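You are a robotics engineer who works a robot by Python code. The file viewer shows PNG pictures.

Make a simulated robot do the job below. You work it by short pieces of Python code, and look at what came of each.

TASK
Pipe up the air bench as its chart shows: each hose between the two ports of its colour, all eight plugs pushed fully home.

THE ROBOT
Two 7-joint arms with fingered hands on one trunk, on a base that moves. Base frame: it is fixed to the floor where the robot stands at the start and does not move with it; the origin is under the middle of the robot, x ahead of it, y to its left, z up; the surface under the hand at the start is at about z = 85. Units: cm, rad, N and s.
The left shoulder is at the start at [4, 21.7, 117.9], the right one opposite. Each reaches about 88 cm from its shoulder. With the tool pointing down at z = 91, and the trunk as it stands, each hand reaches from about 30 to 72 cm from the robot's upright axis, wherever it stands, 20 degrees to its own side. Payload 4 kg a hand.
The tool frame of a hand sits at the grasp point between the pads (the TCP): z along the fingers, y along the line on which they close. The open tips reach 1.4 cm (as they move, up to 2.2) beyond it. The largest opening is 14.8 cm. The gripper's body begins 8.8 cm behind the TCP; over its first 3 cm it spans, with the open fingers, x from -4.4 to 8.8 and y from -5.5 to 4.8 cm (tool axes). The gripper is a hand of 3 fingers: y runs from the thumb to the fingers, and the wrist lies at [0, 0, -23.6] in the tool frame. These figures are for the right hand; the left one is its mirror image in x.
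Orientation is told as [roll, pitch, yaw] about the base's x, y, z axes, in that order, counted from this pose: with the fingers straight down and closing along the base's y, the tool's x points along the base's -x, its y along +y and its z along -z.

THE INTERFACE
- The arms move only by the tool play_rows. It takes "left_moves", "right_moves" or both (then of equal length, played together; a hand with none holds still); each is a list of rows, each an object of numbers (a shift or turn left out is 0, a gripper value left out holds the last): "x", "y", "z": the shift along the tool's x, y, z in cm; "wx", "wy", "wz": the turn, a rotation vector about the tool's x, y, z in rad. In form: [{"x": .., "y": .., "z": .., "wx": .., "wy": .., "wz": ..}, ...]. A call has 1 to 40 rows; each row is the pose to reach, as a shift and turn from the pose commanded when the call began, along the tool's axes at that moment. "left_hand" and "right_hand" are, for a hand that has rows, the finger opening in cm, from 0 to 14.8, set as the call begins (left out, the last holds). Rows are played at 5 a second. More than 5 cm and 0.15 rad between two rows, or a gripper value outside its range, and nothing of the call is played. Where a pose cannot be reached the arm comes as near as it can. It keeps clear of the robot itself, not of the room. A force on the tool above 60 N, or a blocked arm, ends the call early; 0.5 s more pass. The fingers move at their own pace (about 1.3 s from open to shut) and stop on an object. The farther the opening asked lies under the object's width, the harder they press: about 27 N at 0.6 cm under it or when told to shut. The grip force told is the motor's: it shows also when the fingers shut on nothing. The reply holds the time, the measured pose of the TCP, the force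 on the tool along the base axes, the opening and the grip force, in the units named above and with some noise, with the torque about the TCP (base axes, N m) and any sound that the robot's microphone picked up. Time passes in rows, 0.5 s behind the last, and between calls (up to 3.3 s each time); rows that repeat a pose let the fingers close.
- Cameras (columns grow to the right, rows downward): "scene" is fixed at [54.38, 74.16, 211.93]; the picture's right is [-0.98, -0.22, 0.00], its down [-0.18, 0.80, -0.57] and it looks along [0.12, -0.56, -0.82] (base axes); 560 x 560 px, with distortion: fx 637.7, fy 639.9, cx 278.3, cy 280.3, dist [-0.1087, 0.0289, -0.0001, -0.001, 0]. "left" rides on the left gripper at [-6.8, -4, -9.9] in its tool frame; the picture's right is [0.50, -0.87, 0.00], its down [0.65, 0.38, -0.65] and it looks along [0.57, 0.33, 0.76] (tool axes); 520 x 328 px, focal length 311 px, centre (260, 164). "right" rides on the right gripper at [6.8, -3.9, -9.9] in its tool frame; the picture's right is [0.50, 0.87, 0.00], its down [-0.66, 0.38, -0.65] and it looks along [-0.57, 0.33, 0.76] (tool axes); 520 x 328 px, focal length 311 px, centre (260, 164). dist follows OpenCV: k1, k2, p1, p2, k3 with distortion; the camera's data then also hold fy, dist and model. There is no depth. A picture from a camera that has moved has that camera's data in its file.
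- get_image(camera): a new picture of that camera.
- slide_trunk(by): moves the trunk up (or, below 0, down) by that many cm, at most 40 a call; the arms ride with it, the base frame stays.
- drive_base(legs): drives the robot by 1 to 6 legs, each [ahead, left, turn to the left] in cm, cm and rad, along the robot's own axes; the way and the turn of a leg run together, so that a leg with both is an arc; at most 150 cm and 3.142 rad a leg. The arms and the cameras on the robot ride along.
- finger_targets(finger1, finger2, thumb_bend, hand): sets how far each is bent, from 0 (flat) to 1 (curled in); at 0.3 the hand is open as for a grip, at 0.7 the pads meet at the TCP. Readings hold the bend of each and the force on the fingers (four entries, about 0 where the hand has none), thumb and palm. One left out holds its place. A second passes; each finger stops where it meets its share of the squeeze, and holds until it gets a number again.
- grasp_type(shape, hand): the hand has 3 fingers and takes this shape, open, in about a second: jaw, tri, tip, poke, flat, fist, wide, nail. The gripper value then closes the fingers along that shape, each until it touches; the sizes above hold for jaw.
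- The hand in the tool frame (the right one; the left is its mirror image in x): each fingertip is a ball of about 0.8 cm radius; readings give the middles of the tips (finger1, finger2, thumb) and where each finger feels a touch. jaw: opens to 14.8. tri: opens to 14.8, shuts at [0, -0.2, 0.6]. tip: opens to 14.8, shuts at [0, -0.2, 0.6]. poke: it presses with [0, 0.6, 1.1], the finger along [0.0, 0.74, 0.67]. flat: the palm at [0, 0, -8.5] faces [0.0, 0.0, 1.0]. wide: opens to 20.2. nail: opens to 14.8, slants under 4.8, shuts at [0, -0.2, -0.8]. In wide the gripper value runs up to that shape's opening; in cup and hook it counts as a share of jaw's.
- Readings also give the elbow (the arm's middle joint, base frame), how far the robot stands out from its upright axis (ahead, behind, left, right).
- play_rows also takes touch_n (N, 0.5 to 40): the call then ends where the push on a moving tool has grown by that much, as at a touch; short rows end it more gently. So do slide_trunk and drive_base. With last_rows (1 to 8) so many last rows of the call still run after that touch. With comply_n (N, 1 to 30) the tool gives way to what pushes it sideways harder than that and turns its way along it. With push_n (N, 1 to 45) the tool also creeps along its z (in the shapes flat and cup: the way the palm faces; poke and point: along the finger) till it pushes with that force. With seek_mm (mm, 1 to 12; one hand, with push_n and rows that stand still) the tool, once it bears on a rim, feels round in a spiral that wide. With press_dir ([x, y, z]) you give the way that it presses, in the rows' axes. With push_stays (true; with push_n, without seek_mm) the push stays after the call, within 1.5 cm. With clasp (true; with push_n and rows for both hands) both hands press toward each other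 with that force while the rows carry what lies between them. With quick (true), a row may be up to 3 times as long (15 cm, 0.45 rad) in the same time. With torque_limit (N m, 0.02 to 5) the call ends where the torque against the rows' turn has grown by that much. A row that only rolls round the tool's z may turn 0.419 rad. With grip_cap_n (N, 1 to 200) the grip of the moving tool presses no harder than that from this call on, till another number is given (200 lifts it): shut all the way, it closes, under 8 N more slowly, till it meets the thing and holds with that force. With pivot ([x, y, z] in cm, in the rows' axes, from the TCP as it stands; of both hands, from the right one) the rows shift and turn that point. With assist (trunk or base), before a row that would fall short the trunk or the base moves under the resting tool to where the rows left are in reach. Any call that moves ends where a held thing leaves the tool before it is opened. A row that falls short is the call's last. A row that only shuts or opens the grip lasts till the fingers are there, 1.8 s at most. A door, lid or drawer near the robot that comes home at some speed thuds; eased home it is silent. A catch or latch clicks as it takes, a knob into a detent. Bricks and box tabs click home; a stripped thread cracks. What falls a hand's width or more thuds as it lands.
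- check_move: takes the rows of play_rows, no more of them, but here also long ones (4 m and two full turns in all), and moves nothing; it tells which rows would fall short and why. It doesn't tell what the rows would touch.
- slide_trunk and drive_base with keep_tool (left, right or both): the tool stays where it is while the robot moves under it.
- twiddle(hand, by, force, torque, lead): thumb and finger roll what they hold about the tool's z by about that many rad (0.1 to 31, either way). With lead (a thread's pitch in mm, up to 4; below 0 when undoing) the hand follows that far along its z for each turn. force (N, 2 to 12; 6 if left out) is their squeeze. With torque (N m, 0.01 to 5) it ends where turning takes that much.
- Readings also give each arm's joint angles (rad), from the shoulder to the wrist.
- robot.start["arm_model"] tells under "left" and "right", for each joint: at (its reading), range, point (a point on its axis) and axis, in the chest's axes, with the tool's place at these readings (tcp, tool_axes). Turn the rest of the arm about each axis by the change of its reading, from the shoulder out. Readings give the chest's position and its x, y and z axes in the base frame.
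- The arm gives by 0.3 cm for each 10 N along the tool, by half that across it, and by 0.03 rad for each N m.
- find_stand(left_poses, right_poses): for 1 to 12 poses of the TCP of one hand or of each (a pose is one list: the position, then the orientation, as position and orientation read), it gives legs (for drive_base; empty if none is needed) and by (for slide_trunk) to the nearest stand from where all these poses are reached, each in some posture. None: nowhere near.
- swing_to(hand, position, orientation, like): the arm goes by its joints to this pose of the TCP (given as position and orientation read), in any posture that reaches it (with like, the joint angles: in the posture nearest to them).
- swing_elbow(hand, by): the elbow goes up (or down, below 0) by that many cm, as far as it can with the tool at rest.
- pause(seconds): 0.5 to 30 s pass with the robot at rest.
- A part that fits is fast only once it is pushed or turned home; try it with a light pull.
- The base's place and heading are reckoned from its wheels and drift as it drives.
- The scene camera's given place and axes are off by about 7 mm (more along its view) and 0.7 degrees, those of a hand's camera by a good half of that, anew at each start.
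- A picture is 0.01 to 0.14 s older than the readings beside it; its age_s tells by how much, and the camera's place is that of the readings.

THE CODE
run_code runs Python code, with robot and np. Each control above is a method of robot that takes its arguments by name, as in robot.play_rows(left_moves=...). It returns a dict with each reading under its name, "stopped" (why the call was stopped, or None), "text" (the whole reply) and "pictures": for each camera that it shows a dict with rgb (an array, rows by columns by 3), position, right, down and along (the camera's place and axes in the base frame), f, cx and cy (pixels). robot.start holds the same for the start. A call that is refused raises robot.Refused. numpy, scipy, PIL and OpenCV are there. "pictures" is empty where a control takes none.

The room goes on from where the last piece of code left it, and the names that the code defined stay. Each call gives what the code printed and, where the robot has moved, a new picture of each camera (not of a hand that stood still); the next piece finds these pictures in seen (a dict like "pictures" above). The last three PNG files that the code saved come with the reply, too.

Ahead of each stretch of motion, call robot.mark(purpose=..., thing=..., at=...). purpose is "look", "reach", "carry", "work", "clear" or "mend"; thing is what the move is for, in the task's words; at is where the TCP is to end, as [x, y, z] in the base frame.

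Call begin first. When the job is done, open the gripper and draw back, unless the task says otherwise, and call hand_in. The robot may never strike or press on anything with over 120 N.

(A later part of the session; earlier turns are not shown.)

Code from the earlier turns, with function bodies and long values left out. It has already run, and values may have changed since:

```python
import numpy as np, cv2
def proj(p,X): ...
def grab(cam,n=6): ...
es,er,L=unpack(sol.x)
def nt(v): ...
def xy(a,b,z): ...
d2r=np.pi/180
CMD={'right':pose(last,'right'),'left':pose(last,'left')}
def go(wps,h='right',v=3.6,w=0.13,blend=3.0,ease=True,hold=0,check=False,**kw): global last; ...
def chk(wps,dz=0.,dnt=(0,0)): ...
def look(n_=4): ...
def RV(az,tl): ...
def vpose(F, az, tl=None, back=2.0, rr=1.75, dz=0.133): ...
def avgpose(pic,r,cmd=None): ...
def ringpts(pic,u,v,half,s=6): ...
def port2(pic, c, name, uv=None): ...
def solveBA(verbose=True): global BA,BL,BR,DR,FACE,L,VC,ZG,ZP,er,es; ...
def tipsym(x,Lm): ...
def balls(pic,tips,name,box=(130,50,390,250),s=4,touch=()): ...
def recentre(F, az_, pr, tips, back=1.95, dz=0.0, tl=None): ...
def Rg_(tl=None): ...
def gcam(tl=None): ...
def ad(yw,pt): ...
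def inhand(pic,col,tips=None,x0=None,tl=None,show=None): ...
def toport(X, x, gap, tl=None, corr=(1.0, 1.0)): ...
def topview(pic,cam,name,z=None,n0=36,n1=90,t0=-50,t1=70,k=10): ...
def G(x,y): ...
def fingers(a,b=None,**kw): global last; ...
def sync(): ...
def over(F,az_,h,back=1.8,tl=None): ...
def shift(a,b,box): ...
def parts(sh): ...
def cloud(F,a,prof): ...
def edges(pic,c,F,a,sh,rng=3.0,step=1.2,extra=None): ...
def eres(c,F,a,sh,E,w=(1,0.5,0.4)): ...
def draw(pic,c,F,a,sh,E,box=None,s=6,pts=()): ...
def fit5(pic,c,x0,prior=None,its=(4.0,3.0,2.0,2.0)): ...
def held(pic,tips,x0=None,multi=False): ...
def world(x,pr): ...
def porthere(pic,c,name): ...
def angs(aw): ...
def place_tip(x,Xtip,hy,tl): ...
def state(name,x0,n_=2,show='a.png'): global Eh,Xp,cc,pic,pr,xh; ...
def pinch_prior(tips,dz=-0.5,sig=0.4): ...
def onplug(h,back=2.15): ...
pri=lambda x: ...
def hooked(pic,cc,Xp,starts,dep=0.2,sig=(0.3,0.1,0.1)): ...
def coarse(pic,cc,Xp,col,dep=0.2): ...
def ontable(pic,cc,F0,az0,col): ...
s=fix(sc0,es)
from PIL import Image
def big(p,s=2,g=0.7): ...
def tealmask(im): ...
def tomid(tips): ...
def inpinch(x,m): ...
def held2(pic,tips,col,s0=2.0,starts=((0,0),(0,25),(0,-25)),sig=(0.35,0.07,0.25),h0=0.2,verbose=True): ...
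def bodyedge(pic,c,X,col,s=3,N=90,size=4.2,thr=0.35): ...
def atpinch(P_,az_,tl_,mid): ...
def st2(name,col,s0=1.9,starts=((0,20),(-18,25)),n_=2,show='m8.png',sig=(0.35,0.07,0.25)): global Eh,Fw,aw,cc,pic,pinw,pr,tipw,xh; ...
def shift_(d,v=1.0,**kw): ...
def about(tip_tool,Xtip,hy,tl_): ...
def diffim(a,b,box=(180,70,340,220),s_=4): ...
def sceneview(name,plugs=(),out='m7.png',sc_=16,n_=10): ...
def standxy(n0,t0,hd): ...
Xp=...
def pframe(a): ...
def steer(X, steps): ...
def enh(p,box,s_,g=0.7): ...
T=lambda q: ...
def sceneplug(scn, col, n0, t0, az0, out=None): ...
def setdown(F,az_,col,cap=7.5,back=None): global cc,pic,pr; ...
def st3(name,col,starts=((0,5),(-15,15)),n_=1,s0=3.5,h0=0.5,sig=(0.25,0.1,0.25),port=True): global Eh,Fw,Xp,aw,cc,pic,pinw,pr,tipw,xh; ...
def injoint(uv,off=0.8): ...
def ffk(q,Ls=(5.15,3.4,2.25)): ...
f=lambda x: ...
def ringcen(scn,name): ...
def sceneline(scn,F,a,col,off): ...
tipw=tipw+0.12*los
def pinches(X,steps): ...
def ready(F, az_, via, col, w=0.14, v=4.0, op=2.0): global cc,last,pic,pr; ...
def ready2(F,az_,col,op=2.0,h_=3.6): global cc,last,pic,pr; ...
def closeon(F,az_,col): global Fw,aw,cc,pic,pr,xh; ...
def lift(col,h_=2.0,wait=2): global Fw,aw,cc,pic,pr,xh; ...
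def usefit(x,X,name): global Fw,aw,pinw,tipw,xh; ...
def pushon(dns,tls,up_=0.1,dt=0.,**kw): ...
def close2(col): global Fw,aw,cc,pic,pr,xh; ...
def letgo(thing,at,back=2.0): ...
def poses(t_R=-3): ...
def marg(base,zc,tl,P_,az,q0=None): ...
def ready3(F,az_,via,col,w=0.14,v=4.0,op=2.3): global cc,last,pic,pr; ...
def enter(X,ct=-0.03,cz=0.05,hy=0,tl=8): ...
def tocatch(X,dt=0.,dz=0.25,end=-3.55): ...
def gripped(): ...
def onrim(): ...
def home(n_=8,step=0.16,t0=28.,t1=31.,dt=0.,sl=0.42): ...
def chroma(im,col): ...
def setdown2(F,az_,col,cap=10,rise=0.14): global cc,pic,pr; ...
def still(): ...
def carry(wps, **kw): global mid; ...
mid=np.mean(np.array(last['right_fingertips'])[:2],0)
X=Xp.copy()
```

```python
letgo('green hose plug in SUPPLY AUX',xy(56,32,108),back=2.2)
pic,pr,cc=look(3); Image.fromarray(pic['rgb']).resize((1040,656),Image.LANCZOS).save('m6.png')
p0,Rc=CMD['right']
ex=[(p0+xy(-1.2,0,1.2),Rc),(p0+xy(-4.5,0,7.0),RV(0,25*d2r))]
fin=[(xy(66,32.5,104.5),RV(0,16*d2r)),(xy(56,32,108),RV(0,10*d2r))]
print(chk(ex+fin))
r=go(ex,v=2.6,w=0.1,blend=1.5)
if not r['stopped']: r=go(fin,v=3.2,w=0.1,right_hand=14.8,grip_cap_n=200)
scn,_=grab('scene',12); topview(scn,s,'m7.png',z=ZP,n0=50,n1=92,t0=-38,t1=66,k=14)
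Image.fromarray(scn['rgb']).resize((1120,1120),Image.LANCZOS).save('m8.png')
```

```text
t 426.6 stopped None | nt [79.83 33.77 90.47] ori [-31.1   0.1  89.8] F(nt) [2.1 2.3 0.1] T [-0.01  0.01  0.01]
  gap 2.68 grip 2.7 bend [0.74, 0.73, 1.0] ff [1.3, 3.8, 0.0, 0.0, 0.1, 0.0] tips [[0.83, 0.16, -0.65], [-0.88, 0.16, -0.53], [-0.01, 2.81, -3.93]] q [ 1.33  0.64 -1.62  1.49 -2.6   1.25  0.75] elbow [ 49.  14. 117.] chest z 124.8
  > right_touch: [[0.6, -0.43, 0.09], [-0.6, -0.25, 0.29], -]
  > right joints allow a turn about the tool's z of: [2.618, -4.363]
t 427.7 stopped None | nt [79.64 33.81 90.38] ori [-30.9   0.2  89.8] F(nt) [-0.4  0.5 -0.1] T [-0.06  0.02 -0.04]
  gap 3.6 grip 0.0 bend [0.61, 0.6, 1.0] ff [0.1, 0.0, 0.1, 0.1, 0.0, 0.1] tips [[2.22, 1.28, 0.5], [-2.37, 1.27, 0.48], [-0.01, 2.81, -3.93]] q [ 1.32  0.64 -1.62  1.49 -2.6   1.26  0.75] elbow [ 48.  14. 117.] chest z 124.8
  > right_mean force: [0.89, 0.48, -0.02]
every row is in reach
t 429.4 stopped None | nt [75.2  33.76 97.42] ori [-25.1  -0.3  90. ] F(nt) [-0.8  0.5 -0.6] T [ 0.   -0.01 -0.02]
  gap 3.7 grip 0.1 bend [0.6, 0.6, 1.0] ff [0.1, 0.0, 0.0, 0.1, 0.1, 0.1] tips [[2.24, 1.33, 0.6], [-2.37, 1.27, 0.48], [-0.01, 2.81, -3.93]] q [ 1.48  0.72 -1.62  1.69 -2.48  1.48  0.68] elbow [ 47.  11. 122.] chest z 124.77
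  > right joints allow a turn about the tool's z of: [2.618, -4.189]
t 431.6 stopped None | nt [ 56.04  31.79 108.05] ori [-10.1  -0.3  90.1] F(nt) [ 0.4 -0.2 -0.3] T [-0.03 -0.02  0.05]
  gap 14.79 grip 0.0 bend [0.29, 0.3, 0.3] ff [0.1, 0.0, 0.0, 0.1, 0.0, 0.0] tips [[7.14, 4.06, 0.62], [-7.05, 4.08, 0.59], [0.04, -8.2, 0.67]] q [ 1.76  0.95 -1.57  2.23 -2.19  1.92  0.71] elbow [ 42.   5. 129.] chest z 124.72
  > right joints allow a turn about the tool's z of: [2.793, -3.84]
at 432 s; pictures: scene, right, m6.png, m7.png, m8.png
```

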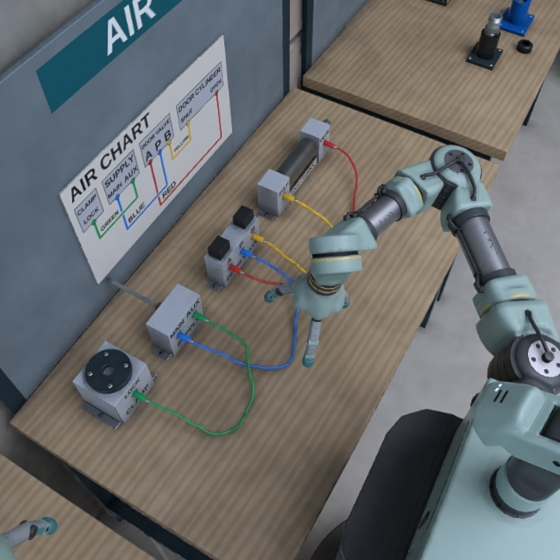

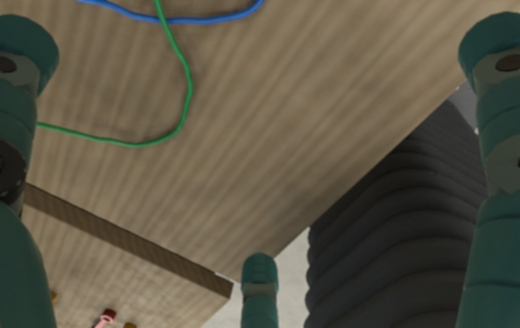

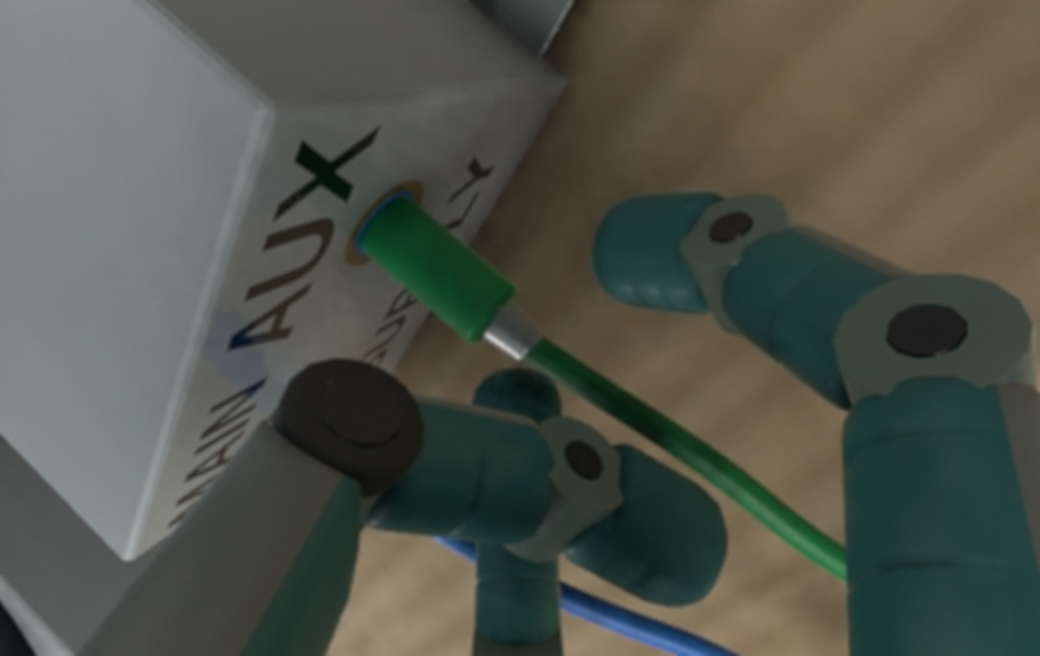

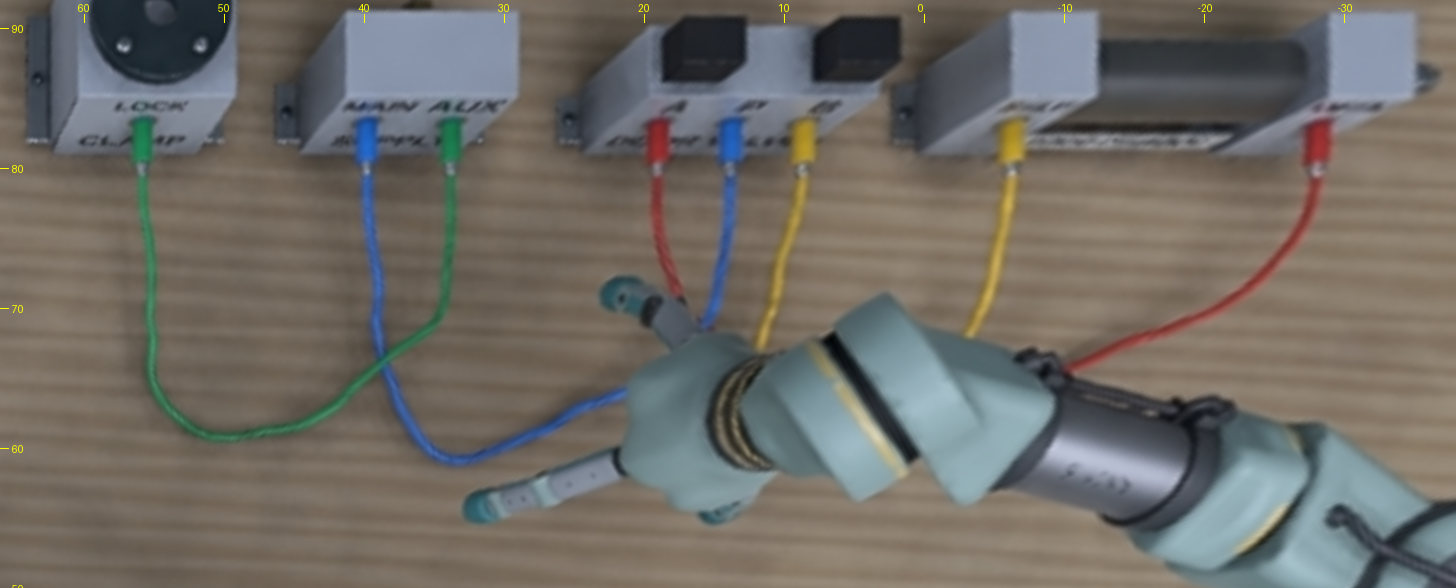

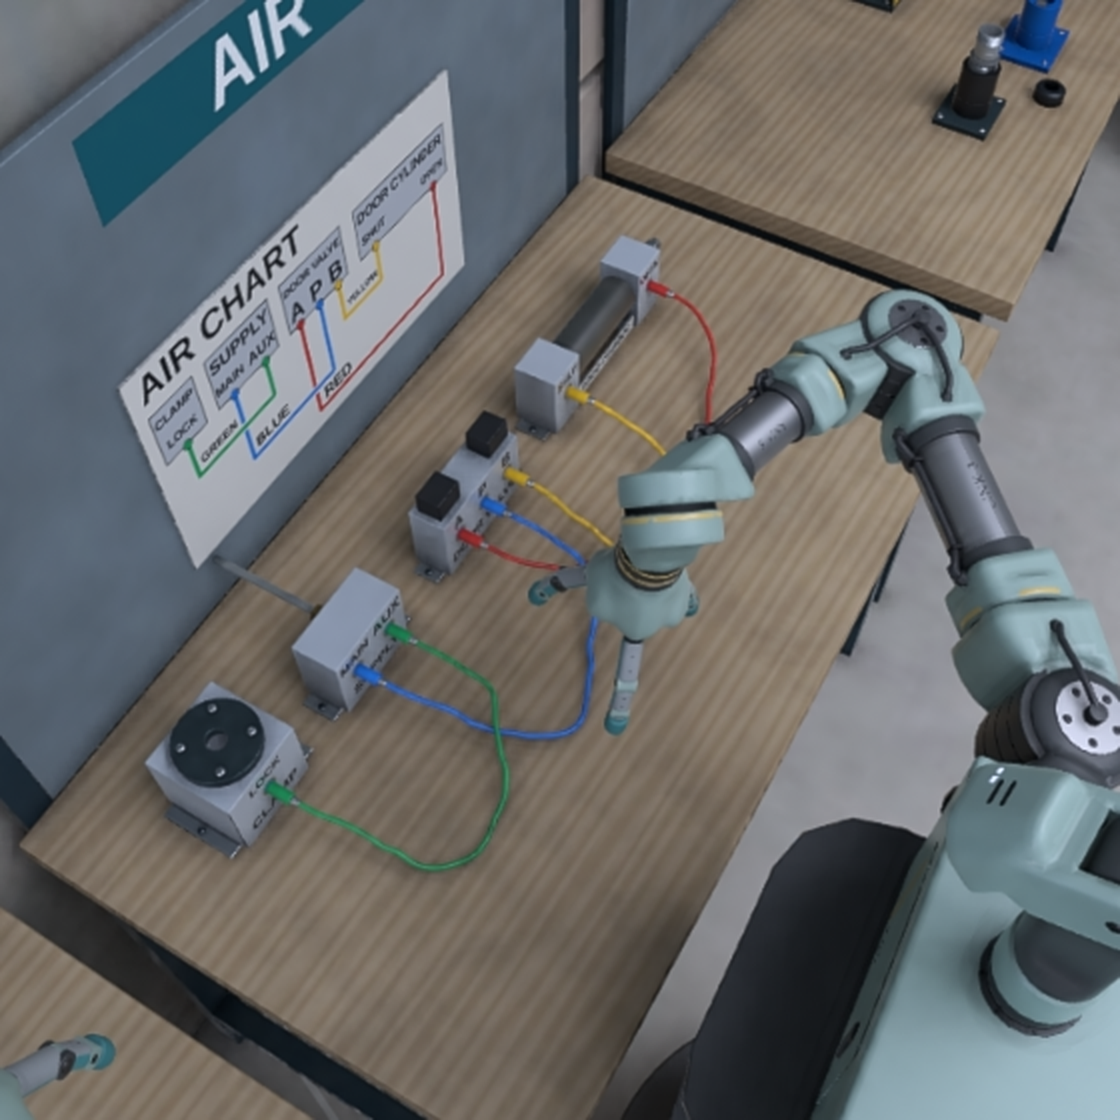

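```python
cols=dict(LOCK='green',MAIN='blue',AUX='green',A='red',P='blue',B='yellow',SHUT='yellow',OPEN='red')
img=scn['rgb'].astype(np.float32)
for k,c_ in cols.items():
    ds=np.arange(-5,1.0,0.02); uv=np.array([proj(s,L[k]+xy(d_,0,0)) for d_ in ds],np.float32)-0.5
    px=cv2.remap(img,uv[None,:,0],uv[None,:,1],cv2.INTER_CUBIC); m=chroma(px,c_)[0]; pk=m[(ds>-2)&(ds<-0.8)].mean(); lo=m[(ds>-3.9)&(ds<-2.9)].min()
    i=np.argmin(np.abs(ds+1.5))
    while m[i]>(pk+lo)/2 and i>0: i-=1
    print(k,c_,'rear of body',round(-ds[i],2),'cm from the face')
topview(scn,s,'m7.png',z=ZP,n0=76,n1=87,t0=-33,t1=61,k=18)
```

```text
LOCK green rear of body 2.94 cm from the face
MAIN blue rear of body 2.94 cm from the face
AUX green rear of body 2.86 cm from the face
A red rear of body 2.96 cm from the face
P blue rear of body 2.96 cm from the face
B yellow rear of body 3.0 cm from the face
SHUT yellow rear of body 2.96 cm from the face
OPEN red rear of body 2.96 cm from the face
at 432 s; pictures: m7.png
```

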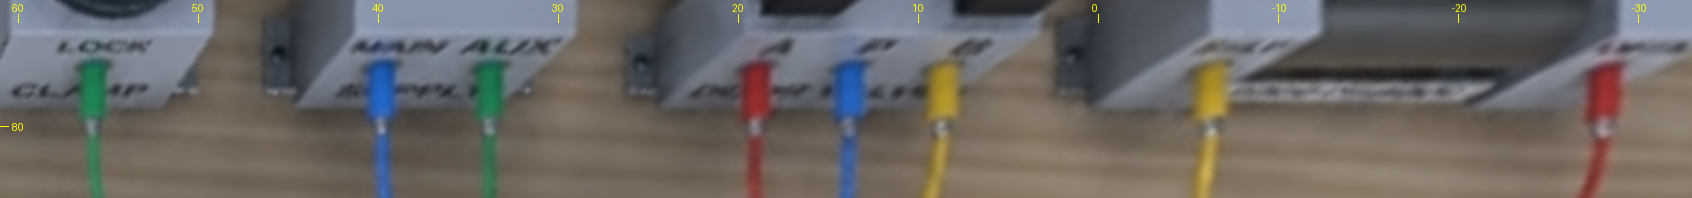

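Request:
hand_in()

```text
Handed in.
```

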